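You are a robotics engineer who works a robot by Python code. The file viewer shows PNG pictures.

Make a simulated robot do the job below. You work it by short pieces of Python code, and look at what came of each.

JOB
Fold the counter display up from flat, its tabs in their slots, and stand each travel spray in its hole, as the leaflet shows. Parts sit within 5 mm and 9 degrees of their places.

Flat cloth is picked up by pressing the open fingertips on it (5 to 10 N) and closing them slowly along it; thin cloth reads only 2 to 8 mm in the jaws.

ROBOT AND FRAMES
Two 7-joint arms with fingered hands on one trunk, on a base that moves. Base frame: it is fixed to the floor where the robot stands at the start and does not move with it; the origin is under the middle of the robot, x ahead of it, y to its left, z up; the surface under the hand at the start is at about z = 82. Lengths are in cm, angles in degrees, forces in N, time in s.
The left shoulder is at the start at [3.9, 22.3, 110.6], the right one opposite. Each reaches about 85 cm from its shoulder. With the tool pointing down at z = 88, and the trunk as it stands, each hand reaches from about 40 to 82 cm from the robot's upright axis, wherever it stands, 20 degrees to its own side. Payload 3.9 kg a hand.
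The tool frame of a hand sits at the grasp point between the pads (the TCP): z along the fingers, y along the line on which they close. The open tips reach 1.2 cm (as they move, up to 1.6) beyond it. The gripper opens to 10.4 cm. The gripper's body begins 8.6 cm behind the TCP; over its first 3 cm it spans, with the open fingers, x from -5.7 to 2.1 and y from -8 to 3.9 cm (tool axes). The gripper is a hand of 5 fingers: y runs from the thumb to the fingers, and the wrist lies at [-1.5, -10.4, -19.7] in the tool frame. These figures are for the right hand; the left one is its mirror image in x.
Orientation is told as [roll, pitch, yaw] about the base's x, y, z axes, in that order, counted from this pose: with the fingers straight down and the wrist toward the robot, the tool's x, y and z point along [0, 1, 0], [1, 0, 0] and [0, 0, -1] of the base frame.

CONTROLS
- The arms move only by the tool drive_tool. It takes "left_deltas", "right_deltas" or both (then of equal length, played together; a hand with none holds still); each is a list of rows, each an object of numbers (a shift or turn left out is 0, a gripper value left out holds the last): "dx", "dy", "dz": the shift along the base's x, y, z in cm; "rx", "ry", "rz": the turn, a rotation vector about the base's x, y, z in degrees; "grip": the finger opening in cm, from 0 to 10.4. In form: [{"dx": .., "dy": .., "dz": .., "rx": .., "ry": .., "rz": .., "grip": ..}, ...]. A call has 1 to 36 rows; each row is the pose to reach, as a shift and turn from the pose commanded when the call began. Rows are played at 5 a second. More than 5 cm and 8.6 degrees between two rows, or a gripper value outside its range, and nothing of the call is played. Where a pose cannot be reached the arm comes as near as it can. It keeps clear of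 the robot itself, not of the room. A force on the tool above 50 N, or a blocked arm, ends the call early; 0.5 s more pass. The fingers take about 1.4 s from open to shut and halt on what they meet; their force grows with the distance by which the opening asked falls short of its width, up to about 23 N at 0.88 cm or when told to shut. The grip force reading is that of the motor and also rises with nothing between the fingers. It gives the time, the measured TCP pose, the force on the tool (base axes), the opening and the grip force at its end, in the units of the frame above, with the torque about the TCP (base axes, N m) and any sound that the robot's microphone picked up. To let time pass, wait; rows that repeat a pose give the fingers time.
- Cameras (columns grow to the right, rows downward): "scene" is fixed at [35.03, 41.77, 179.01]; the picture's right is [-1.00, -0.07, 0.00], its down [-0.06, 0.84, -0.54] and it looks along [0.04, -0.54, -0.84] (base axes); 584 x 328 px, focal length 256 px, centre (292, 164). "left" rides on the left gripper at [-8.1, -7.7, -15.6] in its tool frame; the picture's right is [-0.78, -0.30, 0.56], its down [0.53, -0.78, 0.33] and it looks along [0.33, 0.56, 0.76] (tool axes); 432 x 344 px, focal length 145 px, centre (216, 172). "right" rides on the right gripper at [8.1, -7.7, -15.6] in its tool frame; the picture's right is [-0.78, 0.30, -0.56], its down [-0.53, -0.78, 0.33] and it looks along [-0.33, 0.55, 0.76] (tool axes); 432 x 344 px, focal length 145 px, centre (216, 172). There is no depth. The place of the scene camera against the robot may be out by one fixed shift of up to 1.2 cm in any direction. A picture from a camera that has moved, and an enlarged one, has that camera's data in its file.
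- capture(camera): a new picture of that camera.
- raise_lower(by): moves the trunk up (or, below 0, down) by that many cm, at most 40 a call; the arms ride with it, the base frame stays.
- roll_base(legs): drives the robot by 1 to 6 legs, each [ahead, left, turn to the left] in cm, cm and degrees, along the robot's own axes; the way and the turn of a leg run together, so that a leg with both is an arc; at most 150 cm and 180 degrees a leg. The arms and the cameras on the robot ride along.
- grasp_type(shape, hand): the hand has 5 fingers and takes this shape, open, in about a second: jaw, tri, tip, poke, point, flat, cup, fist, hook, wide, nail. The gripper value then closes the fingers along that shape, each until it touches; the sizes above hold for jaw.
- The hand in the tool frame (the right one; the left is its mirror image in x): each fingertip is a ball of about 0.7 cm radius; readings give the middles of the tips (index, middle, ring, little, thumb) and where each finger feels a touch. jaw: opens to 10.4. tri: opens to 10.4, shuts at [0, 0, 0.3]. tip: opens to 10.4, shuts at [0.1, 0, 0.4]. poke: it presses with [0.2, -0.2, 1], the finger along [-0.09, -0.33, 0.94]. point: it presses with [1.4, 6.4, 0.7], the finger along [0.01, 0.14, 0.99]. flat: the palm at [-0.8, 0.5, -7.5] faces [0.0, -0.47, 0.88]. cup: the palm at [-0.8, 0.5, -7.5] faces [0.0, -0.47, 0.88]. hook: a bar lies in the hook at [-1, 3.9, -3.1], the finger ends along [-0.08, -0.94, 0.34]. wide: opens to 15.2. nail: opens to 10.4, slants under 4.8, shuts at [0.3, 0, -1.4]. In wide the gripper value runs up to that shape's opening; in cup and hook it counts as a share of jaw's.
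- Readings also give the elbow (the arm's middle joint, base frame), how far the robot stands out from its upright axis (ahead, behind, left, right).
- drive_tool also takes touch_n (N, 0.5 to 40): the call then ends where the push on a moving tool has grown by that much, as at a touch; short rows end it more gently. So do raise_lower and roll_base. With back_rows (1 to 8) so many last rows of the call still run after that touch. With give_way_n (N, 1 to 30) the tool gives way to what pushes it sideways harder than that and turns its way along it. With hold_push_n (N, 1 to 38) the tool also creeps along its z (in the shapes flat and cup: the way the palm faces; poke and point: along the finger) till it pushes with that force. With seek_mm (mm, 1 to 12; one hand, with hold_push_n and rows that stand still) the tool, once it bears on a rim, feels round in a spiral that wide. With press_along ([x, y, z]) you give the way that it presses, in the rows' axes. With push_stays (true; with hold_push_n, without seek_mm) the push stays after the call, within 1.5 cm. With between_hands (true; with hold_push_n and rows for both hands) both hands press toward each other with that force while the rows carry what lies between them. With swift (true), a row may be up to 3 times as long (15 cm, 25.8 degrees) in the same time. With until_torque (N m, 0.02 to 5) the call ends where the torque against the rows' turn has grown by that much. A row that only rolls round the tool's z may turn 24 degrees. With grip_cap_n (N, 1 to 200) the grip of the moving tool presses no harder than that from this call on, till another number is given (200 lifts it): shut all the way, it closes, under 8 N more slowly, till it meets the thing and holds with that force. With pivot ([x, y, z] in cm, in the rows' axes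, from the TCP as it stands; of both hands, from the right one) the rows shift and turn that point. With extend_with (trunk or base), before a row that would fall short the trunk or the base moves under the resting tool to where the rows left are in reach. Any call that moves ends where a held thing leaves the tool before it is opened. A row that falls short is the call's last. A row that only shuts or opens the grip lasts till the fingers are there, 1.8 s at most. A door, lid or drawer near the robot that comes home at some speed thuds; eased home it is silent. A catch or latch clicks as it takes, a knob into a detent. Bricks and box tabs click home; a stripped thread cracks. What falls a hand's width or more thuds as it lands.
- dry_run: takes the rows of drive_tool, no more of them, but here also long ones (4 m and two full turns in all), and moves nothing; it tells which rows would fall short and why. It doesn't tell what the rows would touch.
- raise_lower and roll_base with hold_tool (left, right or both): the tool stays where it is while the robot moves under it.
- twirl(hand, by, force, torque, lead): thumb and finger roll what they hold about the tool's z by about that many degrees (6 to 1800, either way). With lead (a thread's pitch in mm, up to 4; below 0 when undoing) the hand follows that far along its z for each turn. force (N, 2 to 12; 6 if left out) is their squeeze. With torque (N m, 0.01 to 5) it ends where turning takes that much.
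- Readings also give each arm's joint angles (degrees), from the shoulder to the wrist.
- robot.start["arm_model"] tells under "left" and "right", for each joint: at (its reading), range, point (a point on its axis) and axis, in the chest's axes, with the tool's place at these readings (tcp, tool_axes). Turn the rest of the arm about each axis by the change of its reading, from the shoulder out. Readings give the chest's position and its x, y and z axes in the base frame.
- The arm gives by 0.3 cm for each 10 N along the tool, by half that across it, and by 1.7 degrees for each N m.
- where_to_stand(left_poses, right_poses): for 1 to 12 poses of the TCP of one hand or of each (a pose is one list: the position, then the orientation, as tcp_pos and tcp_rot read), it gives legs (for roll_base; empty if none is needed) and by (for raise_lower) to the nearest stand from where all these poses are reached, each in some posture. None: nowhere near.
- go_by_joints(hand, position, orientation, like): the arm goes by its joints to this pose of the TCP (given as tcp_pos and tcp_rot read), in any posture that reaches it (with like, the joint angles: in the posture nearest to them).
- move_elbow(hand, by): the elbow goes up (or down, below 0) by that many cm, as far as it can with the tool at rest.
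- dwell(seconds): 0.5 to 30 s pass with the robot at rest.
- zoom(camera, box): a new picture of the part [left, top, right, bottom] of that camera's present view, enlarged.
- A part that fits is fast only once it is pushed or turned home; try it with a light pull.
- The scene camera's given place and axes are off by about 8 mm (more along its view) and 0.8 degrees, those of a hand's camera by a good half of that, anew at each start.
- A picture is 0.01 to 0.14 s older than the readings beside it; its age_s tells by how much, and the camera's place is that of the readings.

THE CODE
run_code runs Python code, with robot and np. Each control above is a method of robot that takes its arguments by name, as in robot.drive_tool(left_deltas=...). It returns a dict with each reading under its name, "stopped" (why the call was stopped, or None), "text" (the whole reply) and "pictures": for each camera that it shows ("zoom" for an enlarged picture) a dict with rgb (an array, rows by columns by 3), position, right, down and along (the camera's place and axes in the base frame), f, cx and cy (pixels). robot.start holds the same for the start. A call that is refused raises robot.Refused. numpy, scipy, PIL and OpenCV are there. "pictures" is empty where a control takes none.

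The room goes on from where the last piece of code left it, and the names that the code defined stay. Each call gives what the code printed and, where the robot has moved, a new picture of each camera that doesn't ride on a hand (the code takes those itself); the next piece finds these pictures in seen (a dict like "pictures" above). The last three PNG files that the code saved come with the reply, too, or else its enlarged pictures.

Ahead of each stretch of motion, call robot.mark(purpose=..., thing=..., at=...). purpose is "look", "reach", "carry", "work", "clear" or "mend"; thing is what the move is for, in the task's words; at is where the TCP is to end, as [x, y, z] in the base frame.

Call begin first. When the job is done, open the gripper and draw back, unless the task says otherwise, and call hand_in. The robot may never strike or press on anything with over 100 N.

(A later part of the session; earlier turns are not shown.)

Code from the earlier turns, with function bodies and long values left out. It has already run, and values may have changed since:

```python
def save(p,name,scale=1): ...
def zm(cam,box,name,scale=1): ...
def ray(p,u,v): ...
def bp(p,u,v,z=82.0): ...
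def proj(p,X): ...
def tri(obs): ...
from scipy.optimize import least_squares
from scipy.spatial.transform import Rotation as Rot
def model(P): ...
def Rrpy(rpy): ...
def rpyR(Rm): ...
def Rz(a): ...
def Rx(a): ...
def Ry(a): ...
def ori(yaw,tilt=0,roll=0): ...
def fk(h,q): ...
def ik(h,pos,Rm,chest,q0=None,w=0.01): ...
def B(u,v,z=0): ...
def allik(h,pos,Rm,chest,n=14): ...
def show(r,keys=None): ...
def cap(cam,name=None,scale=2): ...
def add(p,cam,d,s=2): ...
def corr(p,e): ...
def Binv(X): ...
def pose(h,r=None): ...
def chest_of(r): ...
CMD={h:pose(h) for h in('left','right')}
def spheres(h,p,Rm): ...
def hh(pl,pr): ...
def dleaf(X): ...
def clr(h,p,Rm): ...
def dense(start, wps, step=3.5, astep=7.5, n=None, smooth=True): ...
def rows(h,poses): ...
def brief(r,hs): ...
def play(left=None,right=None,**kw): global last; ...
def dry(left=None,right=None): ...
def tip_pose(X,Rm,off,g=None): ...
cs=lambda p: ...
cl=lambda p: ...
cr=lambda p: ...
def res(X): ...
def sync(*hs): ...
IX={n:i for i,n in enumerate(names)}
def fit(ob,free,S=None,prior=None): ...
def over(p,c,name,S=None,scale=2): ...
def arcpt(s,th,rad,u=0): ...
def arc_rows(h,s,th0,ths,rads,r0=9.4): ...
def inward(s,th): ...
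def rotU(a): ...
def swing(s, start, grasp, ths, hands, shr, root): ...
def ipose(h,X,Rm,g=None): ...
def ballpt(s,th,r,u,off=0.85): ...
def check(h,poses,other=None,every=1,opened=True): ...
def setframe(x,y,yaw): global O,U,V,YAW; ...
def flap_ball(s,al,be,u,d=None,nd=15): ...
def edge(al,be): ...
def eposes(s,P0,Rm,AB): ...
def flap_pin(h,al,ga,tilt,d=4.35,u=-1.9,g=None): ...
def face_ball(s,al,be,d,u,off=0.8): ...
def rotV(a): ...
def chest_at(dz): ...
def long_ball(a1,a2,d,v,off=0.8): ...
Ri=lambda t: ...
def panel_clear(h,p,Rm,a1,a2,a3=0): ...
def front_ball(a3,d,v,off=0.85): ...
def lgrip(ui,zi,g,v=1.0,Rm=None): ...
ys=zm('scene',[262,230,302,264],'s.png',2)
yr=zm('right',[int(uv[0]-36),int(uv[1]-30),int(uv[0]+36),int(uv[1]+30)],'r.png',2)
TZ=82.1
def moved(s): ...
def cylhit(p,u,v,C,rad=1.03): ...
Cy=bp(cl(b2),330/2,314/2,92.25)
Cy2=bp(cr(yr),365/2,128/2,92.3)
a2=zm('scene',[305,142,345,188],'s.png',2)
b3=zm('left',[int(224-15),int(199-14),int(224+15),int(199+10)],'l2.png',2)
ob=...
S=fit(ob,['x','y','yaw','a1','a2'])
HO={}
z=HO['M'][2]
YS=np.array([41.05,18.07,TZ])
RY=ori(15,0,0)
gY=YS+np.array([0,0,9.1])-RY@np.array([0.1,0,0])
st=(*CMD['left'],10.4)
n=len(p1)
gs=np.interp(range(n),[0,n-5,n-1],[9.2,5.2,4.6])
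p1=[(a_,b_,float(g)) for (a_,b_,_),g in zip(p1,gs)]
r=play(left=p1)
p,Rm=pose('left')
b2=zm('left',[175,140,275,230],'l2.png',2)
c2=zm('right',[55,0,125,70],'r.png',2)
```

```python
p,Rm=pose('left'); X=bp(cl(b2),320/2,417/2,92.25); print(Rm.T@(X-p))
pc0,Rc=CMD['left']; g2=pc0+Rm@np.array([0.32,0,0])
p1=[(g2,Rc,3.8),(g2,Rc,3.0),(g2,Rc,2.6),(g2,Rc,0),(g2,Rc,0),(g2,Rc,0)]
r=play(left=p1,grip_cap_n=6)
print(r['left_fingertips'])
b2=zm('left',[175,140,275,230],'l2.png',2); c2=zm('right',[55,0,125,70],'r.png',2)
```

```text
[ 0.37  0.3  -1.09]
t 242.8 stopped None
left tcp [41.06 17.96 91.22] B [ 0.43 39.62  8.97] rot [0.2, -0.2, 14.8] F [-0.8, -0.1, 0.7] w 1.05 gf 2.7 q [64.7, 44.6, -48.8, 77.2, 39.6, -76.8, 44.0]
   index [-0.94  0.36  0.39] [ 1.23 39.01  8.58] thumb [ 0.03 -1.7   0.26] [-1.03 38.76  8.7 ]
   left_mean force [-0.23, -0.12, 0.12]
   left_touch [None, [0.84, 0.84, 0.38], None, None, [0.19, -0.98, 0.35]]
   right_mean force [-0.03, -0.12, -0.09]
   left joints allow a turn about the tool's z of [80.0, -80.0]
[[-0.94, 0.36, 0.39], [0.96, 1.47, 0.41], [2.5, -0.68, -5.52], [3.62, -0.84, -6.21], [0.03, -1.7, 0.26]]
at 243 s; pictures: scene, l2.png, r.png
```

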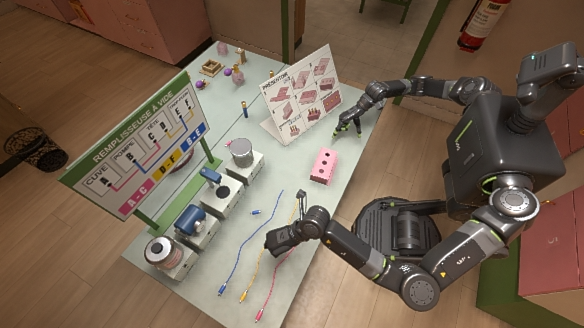

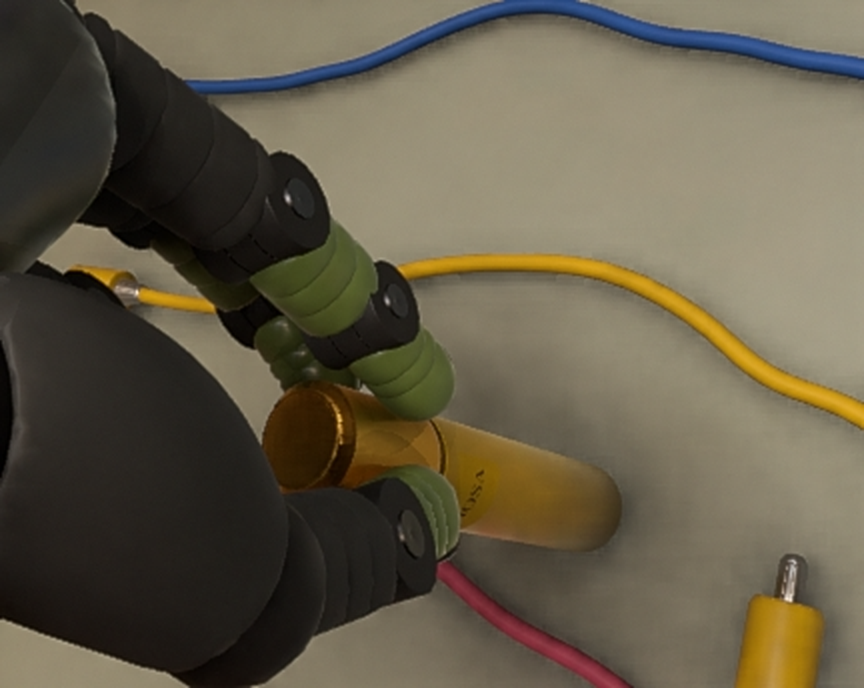

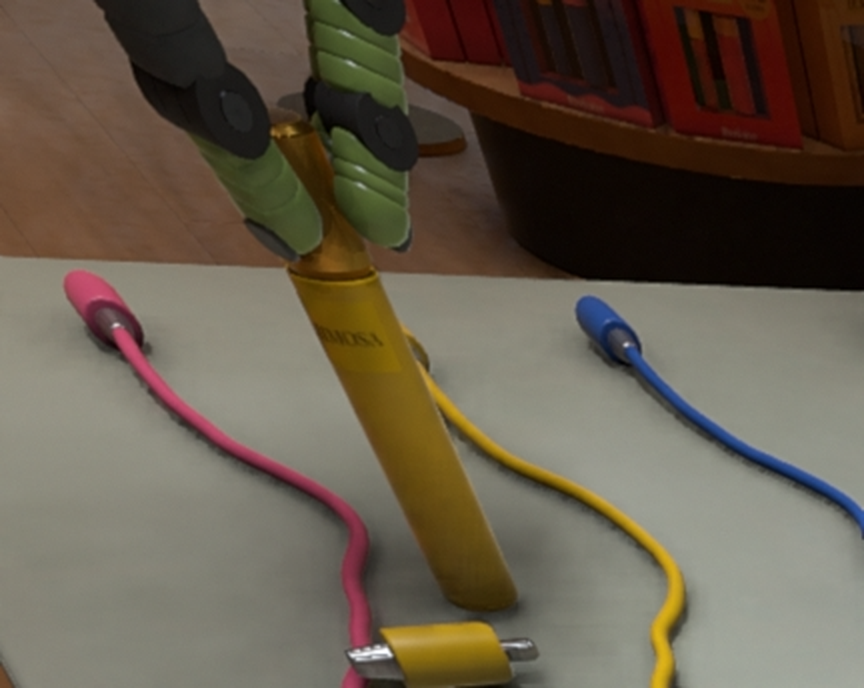

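```python
r=robot.dwell(seconds=0.5); last=r; brief(r,['left']); print(r['left_fingertips'])
b2=zm('left',[175,140,275,230],'l2.png',2); c2=zm('right',[55,0,125,70],'r.png',2)
```

```text
t 245.7 stopped None
left tcp [41.06 17.96 91.25] B [ 0.43 39.62  9.  ] rot [0.2, -0.2, 14.8] F [1.2, -1.0, -0.4] w 0.49 gf 6.4 q [64.8, 44.6, -48.8, 77.2, 39.6, -76.8, 44.0]
   index [-0.7  -0.34  0.22] [ 0.51 38.85  8.78] thumb [-0.01 -1.46  0.36] [-0.8  38.85  8.63]
   left_mean force [0.06, -0.05, 0.58]
   left_touch [None, [0.85, 0.83, 0.5], None, None, [0.2, -0.82, 0.28]]
   right_mean force [0.1, -0.24, -0.03]
[[-0.7, -0.34, 0.22], [0.94, 1.36, 0.56], [2.53, -0.36, -6.5], [3.68, -0.5, -7.03], [-0.01, -1.46, 0.36]]
at 246 s; pictures: scene, l2.png, r.png
```

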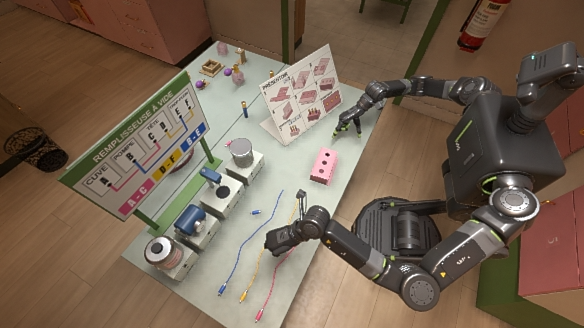

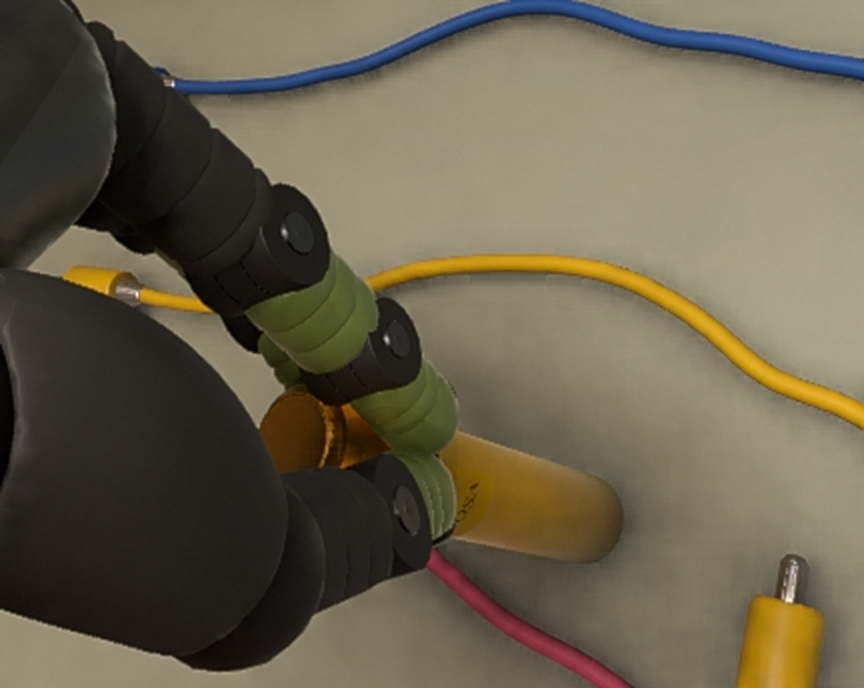

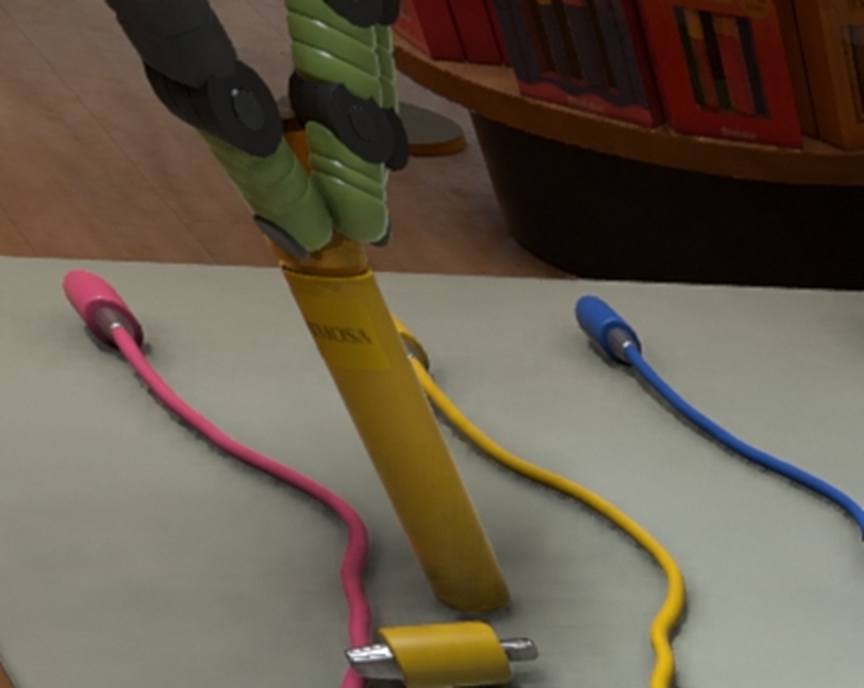

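```python
p,Rm=pose('left')
T=tri([(cl(b2),298/2,433/2),(cr(c2),272/2,128/2)]); print('top rough',T)
Bo=tri([(cl(b2),590/2,517/2),(cr(c2),474/2,596/2)]); print('bottom',Bo, Rm.T@(Bo[0]-p))
Nk=tri([(cl(b2),405/2,468/2),(cr(c2),327/2,268/2)]); print('neck rough',Nk, Rm.T@(Nk[0]-p))
Tt=bp(cl(b2),298/2,433/2,92.3); print('top',Tt,Rm.T@(Tt-p), proj(cr(c2),Tt)*2)
d=Tt-Bo[0]; print(d,np.degrees(np.arctan2(np.linalg.norm(d[:2]),d[2])))
for t in last['left_fingertips']:
    X=p+Rm@np.array(t); print(t,np.round(proj(cl(b2),X)*2),np.round(proj(cr(c2),X)*2))
```

```text
top rough (array([41.2 , 18.96, 92.14]), [np.float64(0.01622798300089739), np.float64(0.01622798300091144)])
bottom (array([40.97, 17.98, 82.53]), [np.float64(0.042938515566919994), np.float64(0.042938515566908635)]) [ 0.01 -0.11  8.72]
neck rough (array([40.88, 18.45, 89.71]), [np.float64(0.04179389056995079), np.float64(0.041793890569961654)]) [ 0.51 -0.06  1.54]
top [41.12 18.86 92.3 ] [ 0.86  0.29 -1.05] [267.75 120.47]
[0.15 0.88 9.77] 5.233722461524834
[-0.7, -0.34, 0.22] [425. 437.] [341. 215.]
[0.94, 1.36, 0.56] [332. 402.] [331. 202.]
[2.53, -0.36, -6.5] [-41. 452.] [  16. -266.]
[3.68, -0.5, -7.03] [-133.  496.] [ -64. -327.]
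[-0.01, -1.46, 0.36] [418. 519.] [283. 222.]
at 246 s; pictures: none, as the robot has not moved
```

```python
pc0,Rc=CMD['left']; foot=np.array([40.97,17.98,82.1]); ax=np.cross(d/np.linalg.norm(d),[0,0,1]); 
def upr(s):
    Q=Rot.from_rotvec(ax*s).as_matrix(); return (foot+Q@(pc0-foot)-np.array([0,0,0.12*s]),Q@Rc)
p1=[(*upr(s),None) for s in (0.4,0.85,1,1)]+[(*upr(1),g) for g in (2.5,3.6,4.4,4.4)]
robot.mark(purpose='mend',thing='yellow travel spray',at=list(map(float,p1[-1][0])))
r=play(left=p1)
b2=zm('left',[175,140,275,230],'l2.png',2); c2=zm('right',[55,0,125,70],'r.png',2)
```

```text
t 249.3 stopped None
left tcp [40.85 17.22 91.15] B [ 0.45 38.85  8.9 ] rot [4.5, -2.1, 14.6] F [0.0, -0.3, -0.2] w 4.25 gf 0.2 q [65.3, 43.3, -51.2, 79.1, 34.8, -79.3, 45.7]
   index [-0.79  2.86  0.38] [ 3.3  39.7   8.56] thumb [ 0.01 -2.99  0.31] [-2.11 37.33  8.48]
   left_mean force [-0.27, 0.12, 0.22]
   right_mean force [-0.06, 0.0, 0.02]
   left joints allow a turn about the tool's z of [90.0, -90.0]
at 250 s; pictures: scene, l2.png, r.png
```

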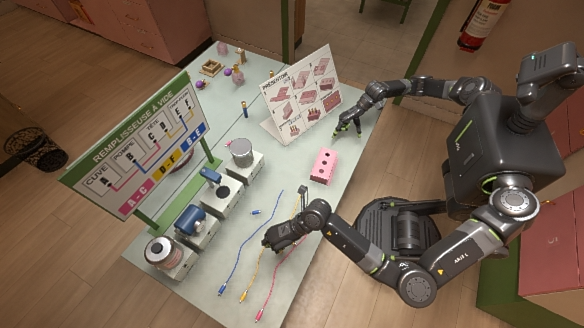

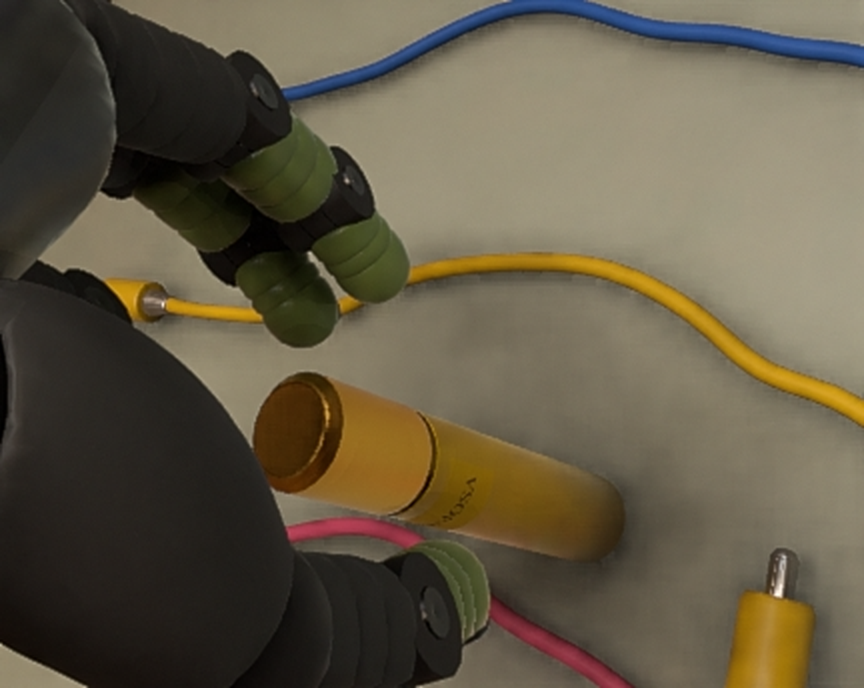

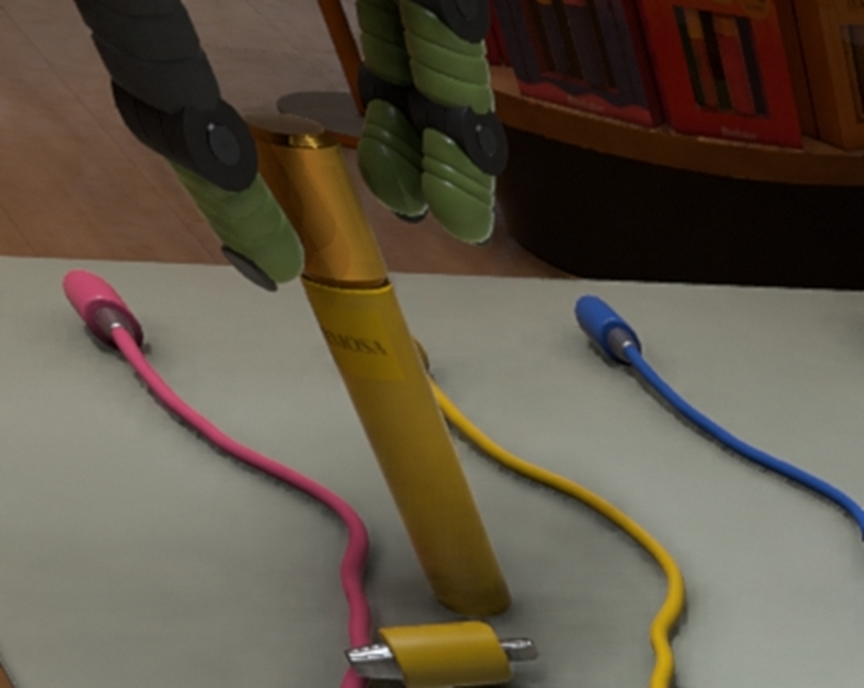

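```python
T=tri([(cl(b2),293/2,433/2),(cr(c2),286/2,126/2)]); Bo=tri([(cl(b2),590/2,517/2),(cr(c2),474/2,599/2)]); print(T,Bo, bp(cl(b2),293/2,433/2,92.25))
Cy=(T[0]+bp(cl(b2),293/2,433/2,92.25))/2
print([cylhit(cl(b2),u/2,v/2,Cy) for u,v in [(476,478),(462,507)]])
YS=np.array([Cy[0],Cy[1],TZ])
RY=ori(13,0,0)
err=pose('left')[0]-CMD['left'][0]; print('err',err)
gY=YS+np.array([0,0,9.15])-RY@np.array([0.0,0.05,0])-err
p1=dense((*CMD['left'],4.4),[(gY,RY,4.4)],n=3)
p1+=[(gY,RY,3.4),(gY,RY,2.8),(gY,RY,2.8)]
r=play(left=p1); p,Rm=pose('left'); print('spray axis in tool',Rm.T@(YS+np.array([0,0,8.7])-p), r['left_fingertips'])
b2=zm('left',[175,140,275,230],'l2.png',2); c2=zm('right',[55,0,125,70],'r.png',2)
```

```text
(array([40.92, 18.02, 92.42]), [np.float64(0.044285752788950215), np.float64(0.04428575278895042)]) (array([40.92, 18.04, 82.44]), [np.float64(0.0009989041936552584), np.float64(0.00099890419365423)]) [40.96 18.2  92.25]
[(250.0, 88.48, np.True_), (217.4, 88.54, np.True_)]
err [-0.   -0.24  0.08]
t 254.3 stopped None
left tcp [40.92 18.14 91.23] B [ 0.25 39.76  8.98] rot [-0.2, 0.0, 12.5] F [0.0, 0.2, 0.6] w 2.7 gf 0.1 q [64.2, 45.3, -48.2, 77.4, 41.1, -75.8, 41.6]
   index [-0.93  2.12  0.38] [ 2.55 39.98  8.6 ] thumb [-0.01 -2.2   0.34] [-1.66 38.67  8.64]
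   left_mean force [0.06, -0.14, -0.02]
   right_mean force [-0.02, -0.21, -0.07]
   left joints allow a turn about the tool's z of [80.0, -90.0]
spray axis in tool [-0.03  0.01  0.43] [[-0.93, 2.12, 0.38], [0.93, 2.14, 0.43], [2.54, -0.71, -5.55], [3.71, -0.86, -6.29], [-0.01, -2.2, 0.34]]
at 255 s; pictures: scene, l2.png, r.png
```

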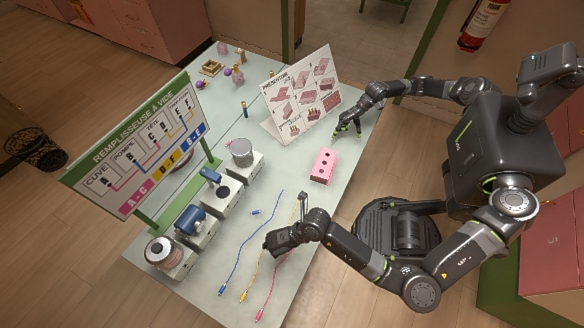

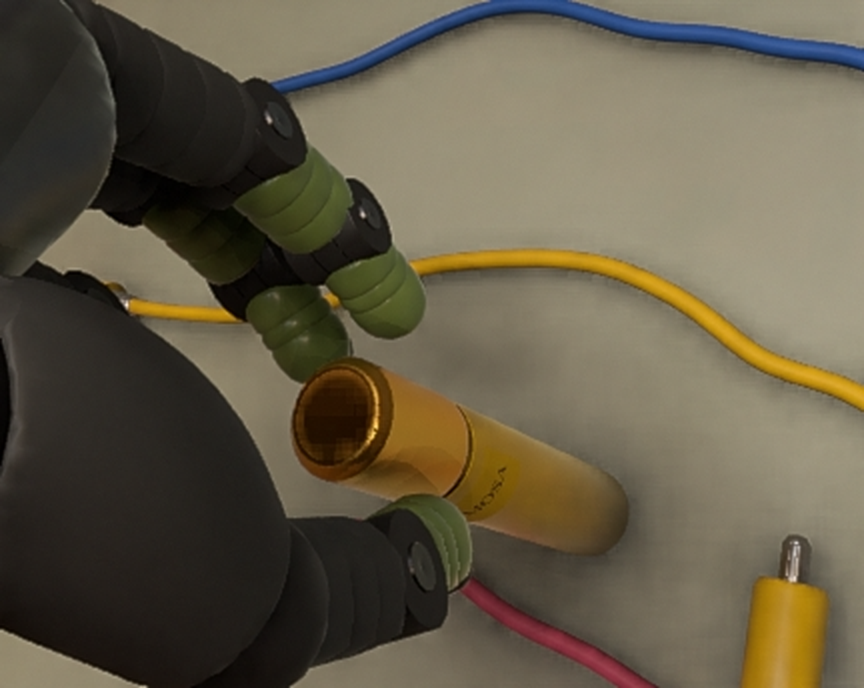

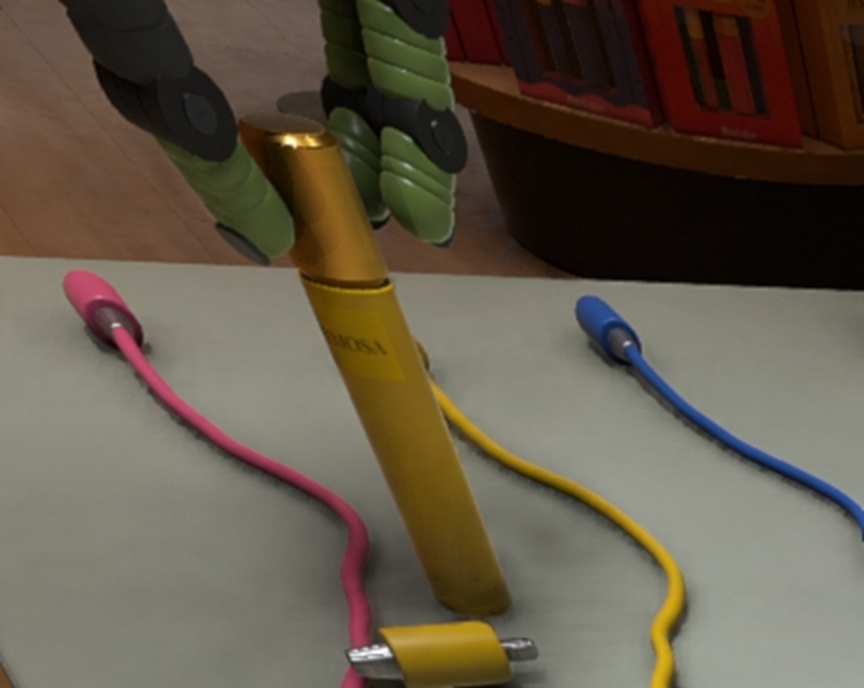

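```python
robot.mark(purpose='reach',thing='yellow travel spray',at=list(map(float,gY)))
r=play(left=[(gY,RY,g) for g in (2.2,1.7,1.2,1.2,1.2)],grip_cap_n=6); print(r['left_fingertips'])
b2=zm('left',[175,140,275,230],'l2.png',2); c2=zm('right',[55,0,125,70],'r.png',2)
```

```text
t 256.9 stopped None
left tcp [40.93 18.15 91.24] B [ 0.26 39.77  8.99] rot [-0.2, 0.0, 12.5] F [-0.3, 0.2, 0.7] w 1.51 gf 5.7 q [64.3, 45.3, -48.2, 77.3, 41.1, -75.8, 41.5]
   index [-0.91  1.37  0.31] [ 1.9  39.64  8.68] thumb [-0.03 -1.39  0.29] [-0.94 39.06  8.7 ]
   left_mean force [-0.18, -0.13, 0.21]
   left_touch [[-0.52, 0.99, 0.36], [0.6, 1.14, 0.4], None, None, [0.09, -0.82, 0.25]]
   right_mean force [-0.04, -0.04, 0.0]
   left joints allow a turn about the tool's z of [80.0, -90.0]
[[-0.91, 1.37, 0.31], [0.83, 1.43, 0.4], [2.56, -0.59, -6.32], [3.6, -0.73, -6.88], [-0.03, -1.39, 0.29]]
at 257 s; pictures: scene, l2.png, r.png
```

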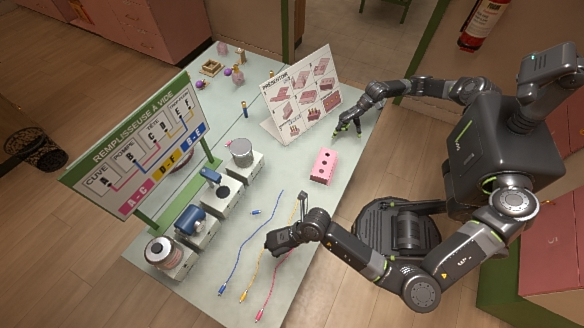

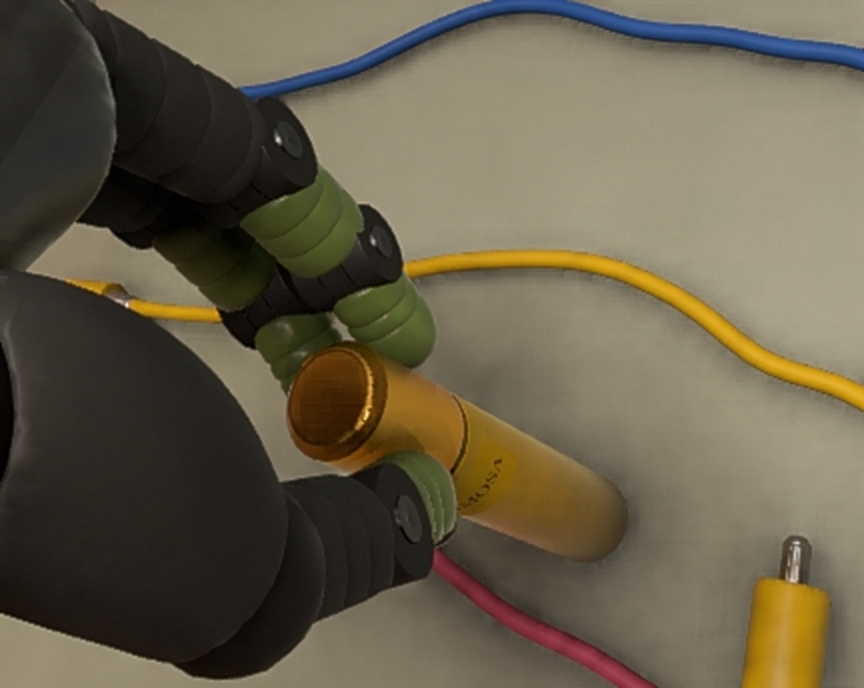

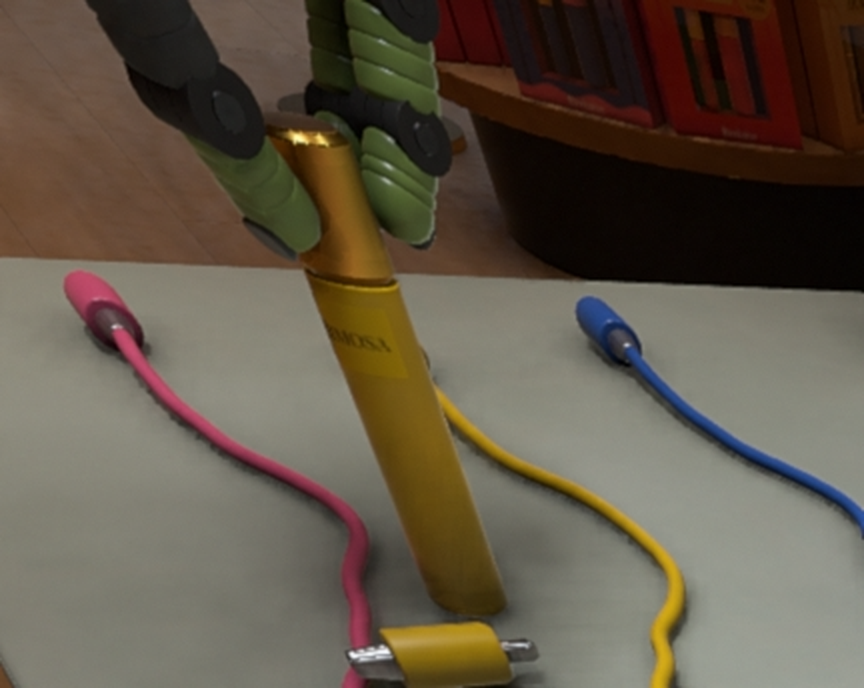

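```python
p,Rm=pose('left')
T=tri([(cl(b2),333/2,401/2),(cr(c2),299/2,124/2)]); Bo=tri([(cl(b2),590/2,521/2),(cr(c2),469/2,599/2)]); print(T,Bo)
ax_t=Rm.T@(Bo[0]-T[0]); ax_t/=np.linalg.norm(ax_t); bot_t=Rm.T@(Bo[0]-p)+ax_t*0.25; print(ax_t,bot_t)
print([cylhit(cl(b2),u/2,v/2,(T[0]*0.6+Bo[0]*0.4)) for u,v in [(501,459),(488,486)]])
def upright(Rm,ax_t):
    a=Rm@ax_t; v=np.cross(a,[0,0,-1]); return Rot.from_rotvec(v/np.linalg.norm(v)*np.arcsin(np.linalg.norm(v))).as_matrix()@Rm
RI=upright(ori(-23),ax_t); print(rpyR(RI))
hov=HO['M']+np.array([0,0,1.3])-RI@bot_t; print(hov)
p1=[(gY+np.array([0,0,d]),RY,None) for d in (0.6,2.0)]
p1+=dense((gY+np.array([0,0,2.0]),RY,None),[(gY+np.array([-1,-2.5,6.0]),ori(10),None),(hov+np.array([2.5,7,2.0]),upright(ori(-16),ax_t),None),(hov+np.array([0.3,1,0.8]),RI,None)],step=3.8,smooth=False)
p1+=[(hov+np.array([0,0,0.25]),RI,None),(hov,RI,None)]
check('left',p1,every=4); dry(left=p1)
robot.mark(purpose='carry',thing='yellow travel spray',at=list(map(float,hov-np.array([0,0,5.9]))))
r=play(left=p1); print(r['left_fingertips'])
b2=zm('left',[195,150,295,245],'l2.png',2); c2=zm('right',[120,55,220,165],'r.png',2); a2=zm('scene',[305,140,345,186],'s.png',2)
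```

```text
(array([41.19, 17.92, 92.47]), [np.float64(0.05018780375449535), np.float64(0.050187803754509104)]) (array([40.68, 17.94, 82.54]), [np.float64(0.025412386740741973), np.float64(0.025412386740735704)])
[ 0.02 -0.05  1.  ] [-0.12 -0.31  8.95]
[(250.2, 88.78, np.True_), (220.7, 88.87, np.True_)]
[ -0.94  -2.87 -22.98]
[ 25.55 -18.46  97.12]
0 idx [ 5.2 42.8  9.3] thumb [-5.  37.   9.3] hh 43.3 (11, 1) leaf 43.1 tab 11.4 q [ 79.  50. -73.  77.  52. -68.  50.] 0.0
4 idx [ 4.6 33.  15.2] thumb [-6.4 28.8 15.1] hh 35.4 (11, 11) leaf 41.4 tab 17.2 q [ 90.  49. -81.  90.  58. -73.  55.] 0.0
8 idx [ 3.2 16.9 16.3] thumb [-8.4 15.2 15.9] hh 22.0 (11, 11) leaf 31.8 tab 18.2 q [ 94.  40. -86. 101.  58. -75.  64.] 0.0
12 idx [ 1.9  0.6 15.7] thumb [-9.8  2.  15.2] hh 9.8 (11, 11) leaf 24.2 tab 17.6 q [ 95.  24. -88. 101.  56. -73.  66.] 0.0
14 idx [ 1.9 -0.4 14.9] thumb [-9.8  0.9 14.4] hh 8.5 (11, 11) leaf 23.5 tab 16.8 q [ 94.  22. -89. 100.  55. -73.  68.] 0.0
every row is in reach
left fingertips at the last pose, as now bent (base frame): [[26.5, -20.1, 96.8], [27.2, -18.4, 96.7], [25.8, -16.0, 103.4], [26.2, -14.8, 103.9], [24.3, -18.2, 96.6]]
t 263.2 stopped None
left tcp [ 25.55 -18.62  96.96] B [-3.86  0.12 14.71] rot [-1.1, -3.0, -23.3] F [0.0, 0.4, -0.3] w 1.51 gf 6.1 q [70.9, 16.7, -60.0, 100.8, 38.8, -90.6, 50.8]
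   index [-0.91  1.47  0.45] [-2.48 -0.96 14.36] thumb [-0.03 -1.39  0.29] [-5.23  0.24 14.35]
   left_touch [[-0.51, 0.95, 0.31], [0.58, 1.0, 0.47], None, None, [0.12, -0.73, 0.32]]
   left joints allow a turn about the tool's z of [140.0, -140.0]
[[-0.91, 1.47, 0.45], [0.76, 1.42, 0.37], [2.54, -0.38, -6.54], [3.71, -0.54, -7.0], [-0.03, -1.39, 0.29]]
at 264 s; pictures: scene, l2.png, r.png, s.png
```

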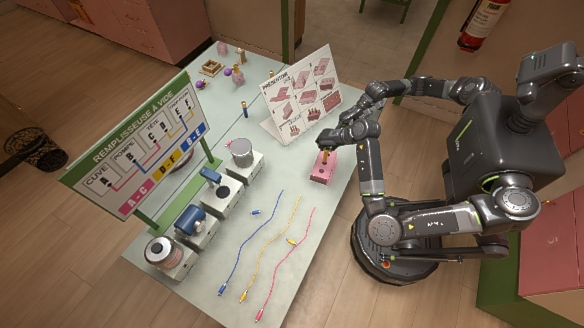

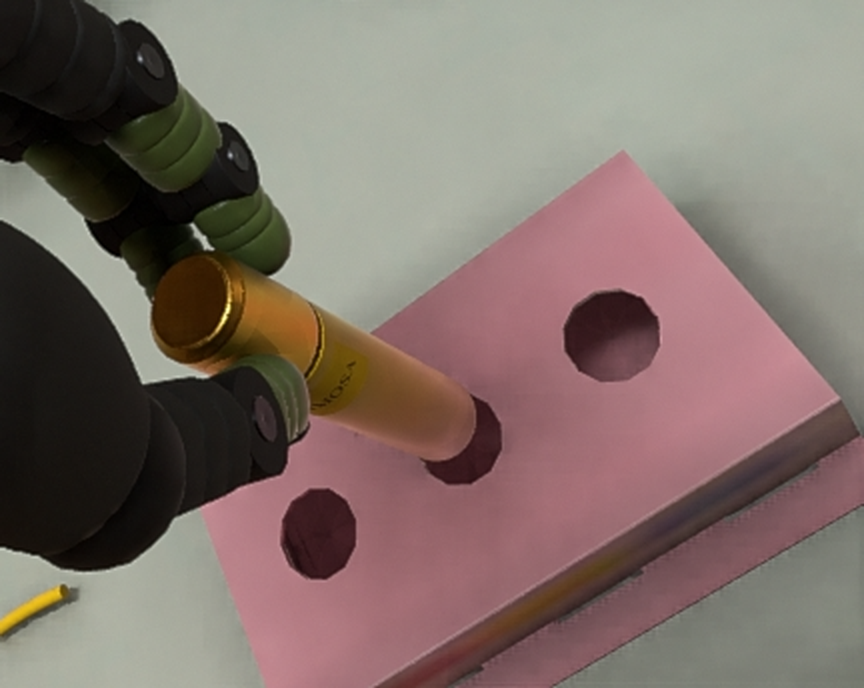

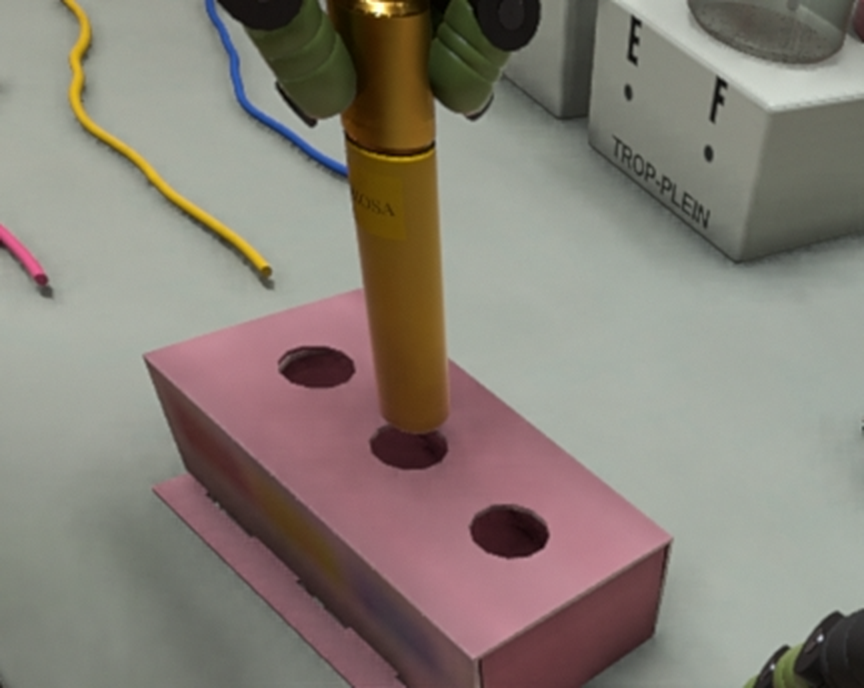

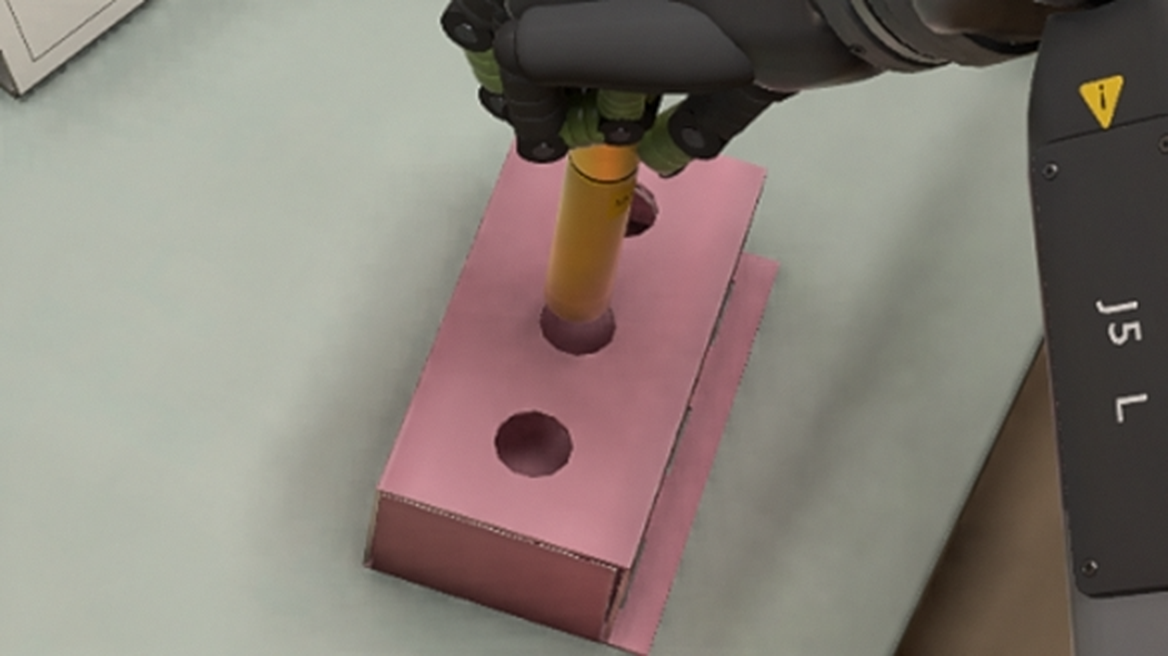

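```python
def rayd(p,u,v):
    o=np.array(p['position'],float); d=bp(p,u,v,0)-o; d/=np.linalg.norm(d); return o,d
def cylfit(obs_,X0,z0,rad=None):
    R_=[rayd(p,u/2,v/2) for p,pts in obs_ for u,v in pts]
    def f(x):
        c=np.array([x[0],x[1],z0]); a=np.array([x[2],x[3],1.]); a/=np.linalg.norm(a); rr=x[4] if rad is None else rad
        return np.array([abs((o-c)@np.cross(d,a))/np.linalg.norm(np.cross(d,a))-rr for o,d in R_]+[(x[4]-1.0)*0.01])
    s=least_squares(f,[X0[0],X0[1],0,0,1.0]); x=s.x
    print('axis at z0',x[:2].round(2),'slope deg',np.degrees(x[2:4]).round(1),'r',x[4].round(3),'res',s.fun.round(2))
    a=np.array([x[2],x[3],1.]); return np.array([x[0],x[1],z0]),a/np.linalg.norm(a)
zt=HO['M'][2]
Cc,Aa=cylfit([(cr(c2),[(347,160),(380,410),(437,160),(450,410)]),(cl(b2),[(326,311),(455,380),(335,420),(421,458)]),(cs(a2),[(568,175),(547,285),(636,180),(612,292)])],HO['M'],zt)
print('holes',bp(cr(c2),409/2,446/2,zt),bp(cs(a2),578/2,323/2,zt),(bp(cl(b2),318/2,534/2,zt)+bp(cl(b2),611/2,336/2,zt))/2)
print('bottom',tri([(cr(c2),415/2,413/2),(cl(b2),438/2,419/2)]))
print([cylhit(cl(b2),u/2,v/2,Cc+Aa*7.5) for u,v in [(356,362),(341,389)]])
```

```text
axis at z0 [ 25.64 -19.03] slope deg [-0.3  0.3] r 0.952 res [ 0.06  0.05 -0.03 -0.06  0.01  0.06 -0.07 -0.    0.01  0.02 -0.03 -0.02 -0.  ]
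holes [ 25.63 -18.62  86.87] [ 25.55 -18.72  86.87] [ 25.76 -18.78  86.87]
bottom (array([ 25.84, -18.9 ,  88.1 ]), [np.float64(0.10856849677250655), np.float64(0.10856849677252345)])
[(215.2, 94.84, np.True_), (183.4, 94.97, np.True_)]
at 264 s; pictures: none, as the robot has not moved
```

```python
def reloff(views,zt):
    A_=[];b_=[];A2=[];b2_=[]
    for p,e1,e2,H in views:
        ns=[]
        for e in (e1,e2):
            d1=rayd(p,e[0][0]/2,e[0][1]/2)[1]; d2=rayd(p,e[1][0]/2,e[1][1]/2)[1]; n=np.cross(d1,d2); ns.append(n/np.linalg.norm(n))
        n=ns[0]+ns[1]*np.sign(ns[0]@ns[1]); n/=np.linalg.norm(n); o=np.array(p['position'])
        A_.append(n[:2]); b_.append(n@(H-o)); A2.append(-n[2])
        half=np.arccos(abs(ns[0]@ns[1]))/2
        print('  n',n.round(2),'off',round(float(n@(H-o)),3),'r',round(float(np.sin(half)*np.linalg.norm((H-o)[:2])),2))
    A_=np.array(A_); sh=np.linalg.lstsq(A_,np.array(b_),rcond=None)[0]; sl=np.linalg.lstsq(A_,np.array(A2),rcond=None)[0]
    print('shift needed',sh.round(2),'resid',(A_@sh-b_).round(2),'lean deg',np.degrees(sl).round(1),'resid',np.degrees(A_@sl-A2).round(1)); return sh,sl
sh,sl=reloff([(cr(c2),[(347,160),(380,410)],[(437,160),(450,410)],bp(cr(c2),409/2,446/2,zt)),
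        (cl(b2),[(326,311),(455,380)],[(335,420),(421,458)],(bp(cl(b2),318/2,534/2,zt)+bp(cl(b2),611/2,336/2,zt))/2),
        (cs(a2),[(568,175),(547,285)],[(636,180),(612,292)],bp(cs(a2),578/2,323/2,zt))],zt)
c3=zm('right',[158,105,186,133],'r.png',2); b3=zm('left',[232,192,262,222],'l2.png',2)
```

```text
n [-0.63  0.78 -0.01] off 0.275 r 1.01
  n [-0.28  0.96 -0.  ] off 0.236 r 0.71
  n [ 0.99 -0.16  0.01] off -0.16 r 0.85
shift needed [-0.13  0.22] resid [-0.02  0.01 -0.01] lean deg [-0.4  0. ] resid [-0.  0. -0.]
at 266 s; pictures: r.png, l2.png
```

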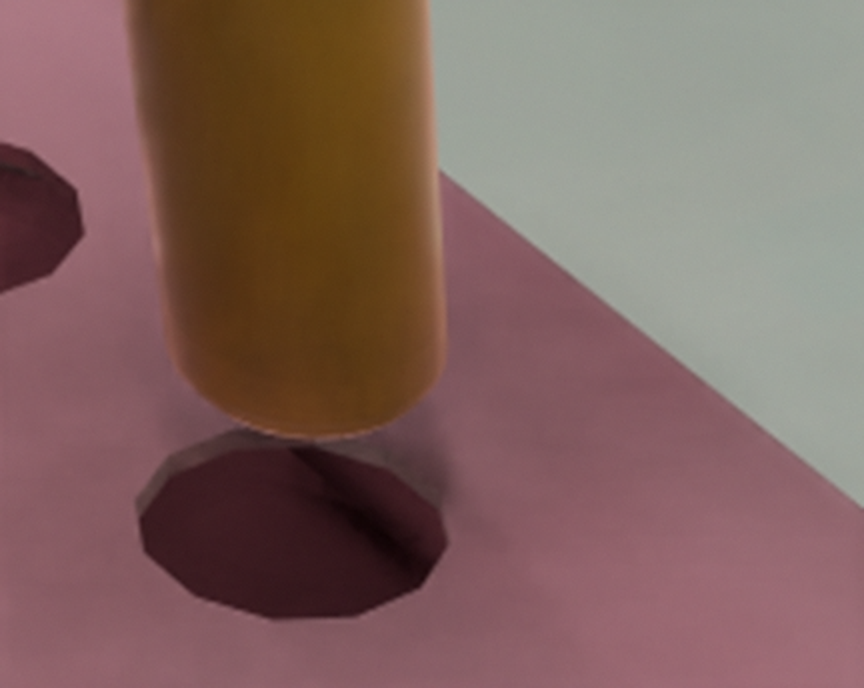

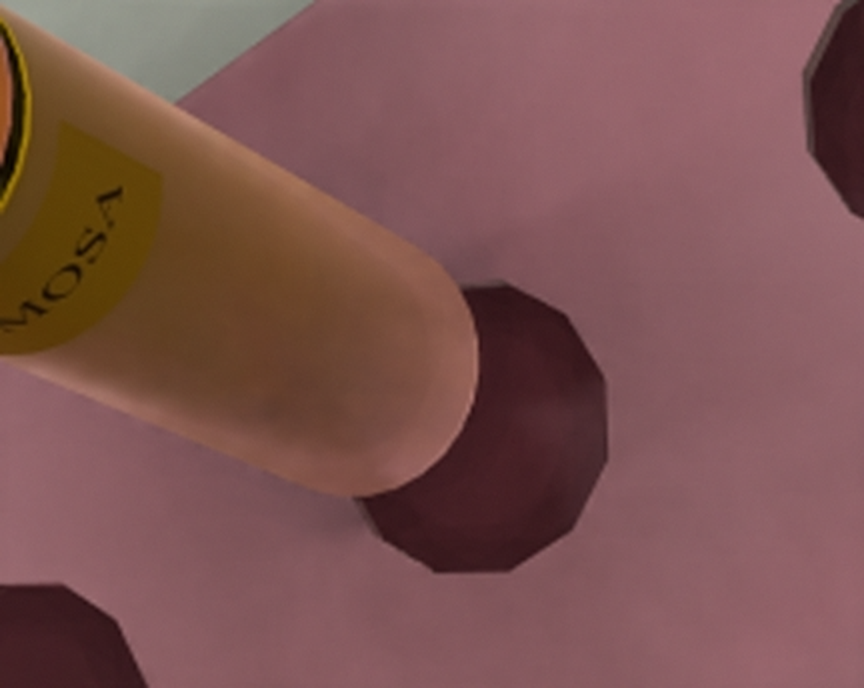

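```python
p,Rm=pose('left'); want=p[:2]+sh; pc0,Rc=CMD['left']; print(want)
tg_=pc0+np.array([sh[0],sh[1],-0.65])
r=play(left=[(pc0+np.array([sh[0],sh[1],-0.3]),Rc,None),(tg_,Rc,None)])
print('miss',want-pose('left')[0][:2])
c3=zm('right',[158,105,186,133],'r.png',2); b3=zm('left',[232,192,262,222],'l2.png',2); a3_=zm('scene',[317,152,333,168],'s.png',2)
```

```text
[ 25.42 -18.4 ]
t 268.8 stopped None
left tcp [ 25.45 -18.67  96.36] B [-3.94  0.05 14.11] rot [-1.1, -3.0, -23.3] F [-0.6, 0.2, -1.6] w 1.56 gf 5.6 q [70.1, 17.1, -60.2, 101.4, 38.3, -90.3, 51.0]
   index [-0.91  1.47  0.45] [-2.56 -1.03 13.76] thumb [-0.03 -1.39  0.29] [-5.31  0.17 13.75]
   left_touch [[-0.5, 0.99, 0.25], [0.63, 1.03, 0.28], None, None, [0.06, -0.8, 0.34]]
   left joints allow a turn about the tool's z of [150.0, -140.0]
miss [-0.03  0.27]
at 269 s; pictures: scene, r.png, l2.png, s.png
```

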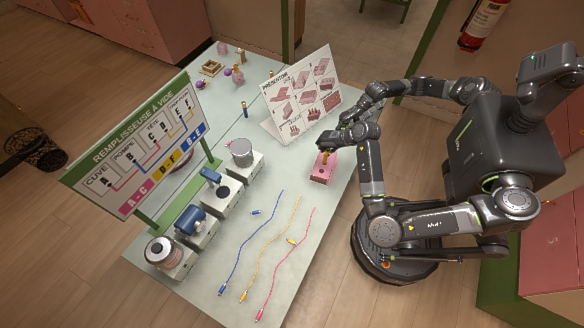

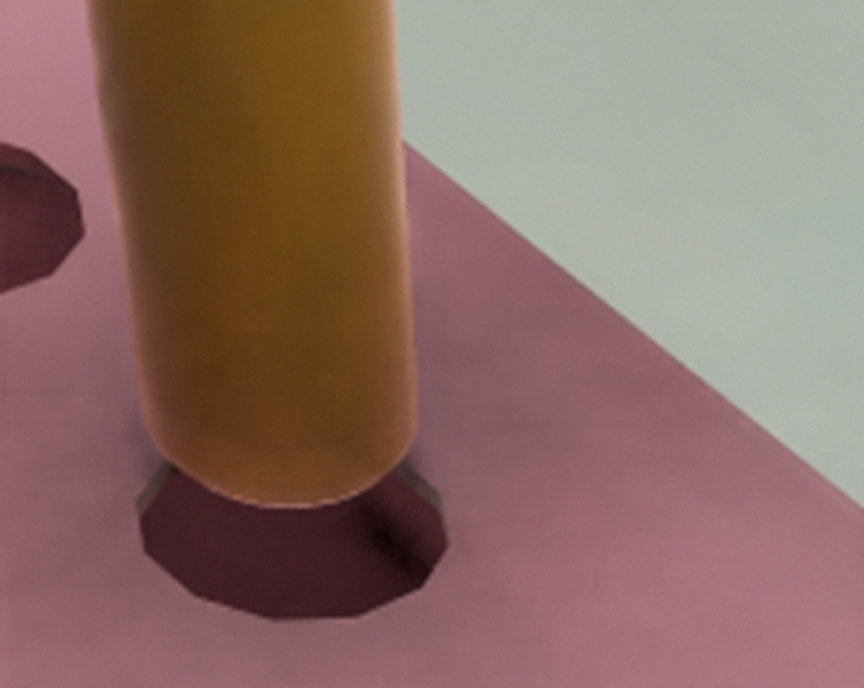

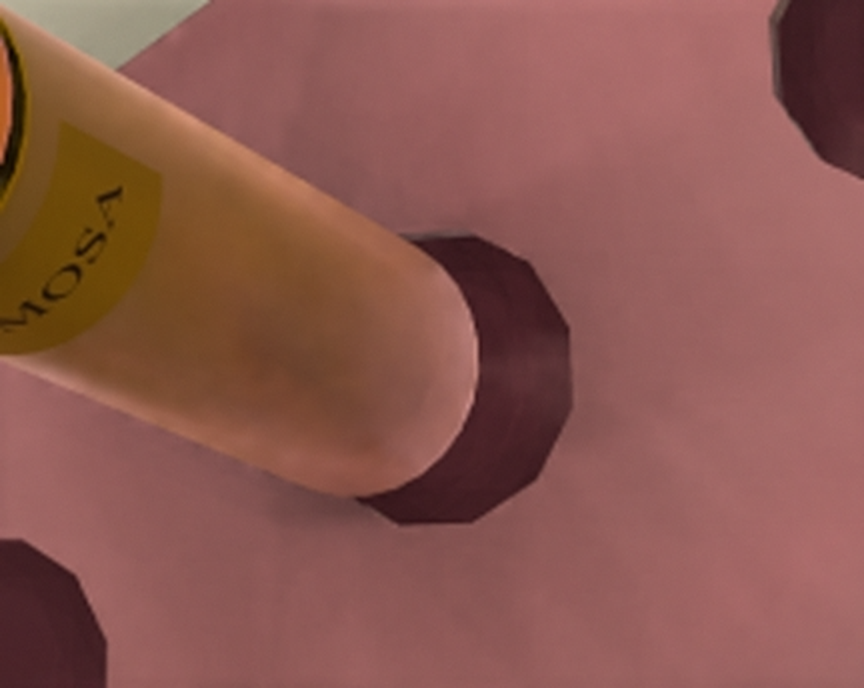

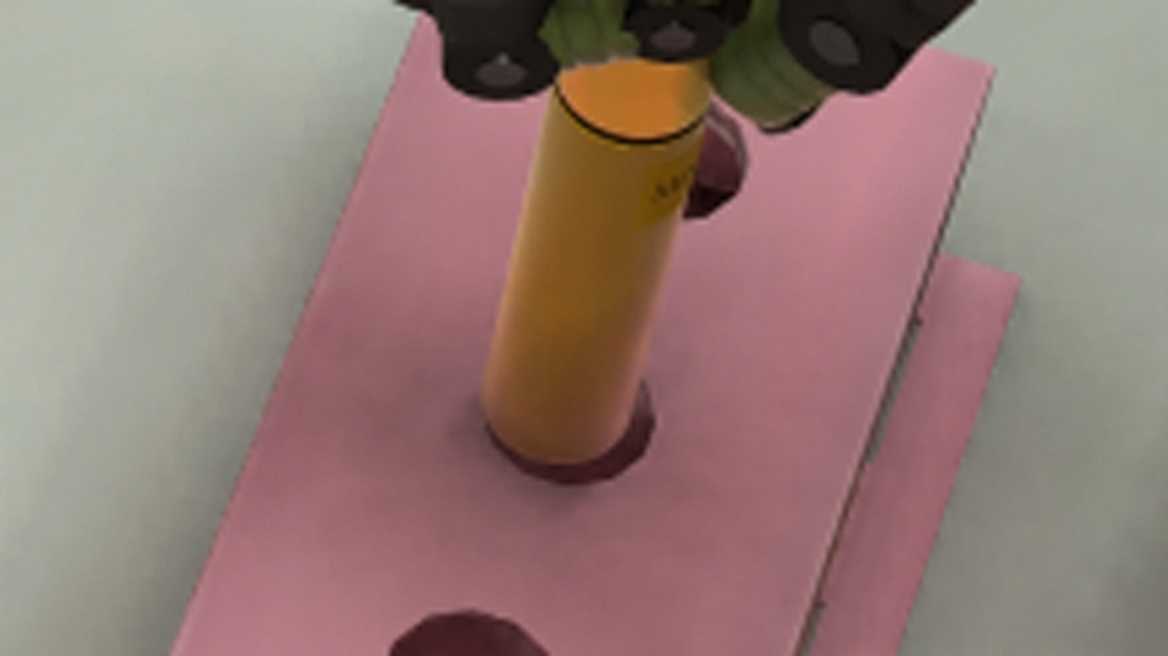

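```python
sh,sl=reloff([(cr(c3),[(97,50),(145,420)],[(395,50),(416,420)],bp(cr(c3),292/2,523/2,zt)),
        (cl(b3),[(30,22),(420,243)],[(10,364),(320,487)],bp(cl(b3),445/2,379/2,zt)),
        (cs(a3_),[(548,110),(484,390)],[(697,170),(634,430)],bp(cs(a3_),570/2,416/2,zt))],zt)
```

```text
n [-0.63  0.77  0.  ] off -0.004 r 0.95
  n [-0.29  0.96 -0.  ] off -0.148 r 1.02
  n [ 0.98 -0.18  0.02] off -0.159 r 0.68
shift needed [-0.21 -0.2 ] resid [-0.02  0.01 -0.01] lean deg [-1.3 -0.7] resid [ 0.4 -0.3  0.2]
at 269 s; pictures: none, as the robot has not moved
```

```python
pc0,Rc=CMD['left']; s_=np.array([-0.18,-0.1,0])
p1=[(pc0+s_+np.array([0,0,-d]),Rc,None) for d in (0.0,0.15,0.4,0.7,1.0,1.4)]
r=play(left=p1,touch_n=2.0)
c3=zm('right',[145,90,200,140],'r.png',2); b3=zm('left',[222,182,272,232],'l2.png',2); a3_=zm('scene',[312,148,338,174],'s.png',2)
```

```text
t 273.0 stopped stopped in row 6 (left hand): the force on the tool changed by as much as was asked; the commanded pose now lies on the row's line, as far along as the tool got
left tcp [ 25.05 -18.64  95.77] B [-4.33 -0.04 13.52] rot [-1.1, -3.0, -23.3] F [-0.1, -0.2, 1.6] w 1.6 gf 5.8 q [69.4, 17.2, -60.5, 101.8, 37.7, -90.1, 51.4]
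   index [-0.91  1.47  0.45] [-2.96 -1.12 13.17] thumb [ 0.1  -1.44  0.24] [-5.74  0.22 13.2 ]
   left_touch [[-0.47, 1.0, 0.37], [0.59, 0.99, 0.24], None, None, [0.13, -0.83, 0.32]]
   left joints allow a turn about the tool's z of [150.0, -150.0]
   stopped in row 6 (left hand) the force on the tool changed by as much as was asked; the commanded pose now lies on the row's line, as far along as the tool got
at 274 s; pictures: scene, r.png, l2.png, s.png
```

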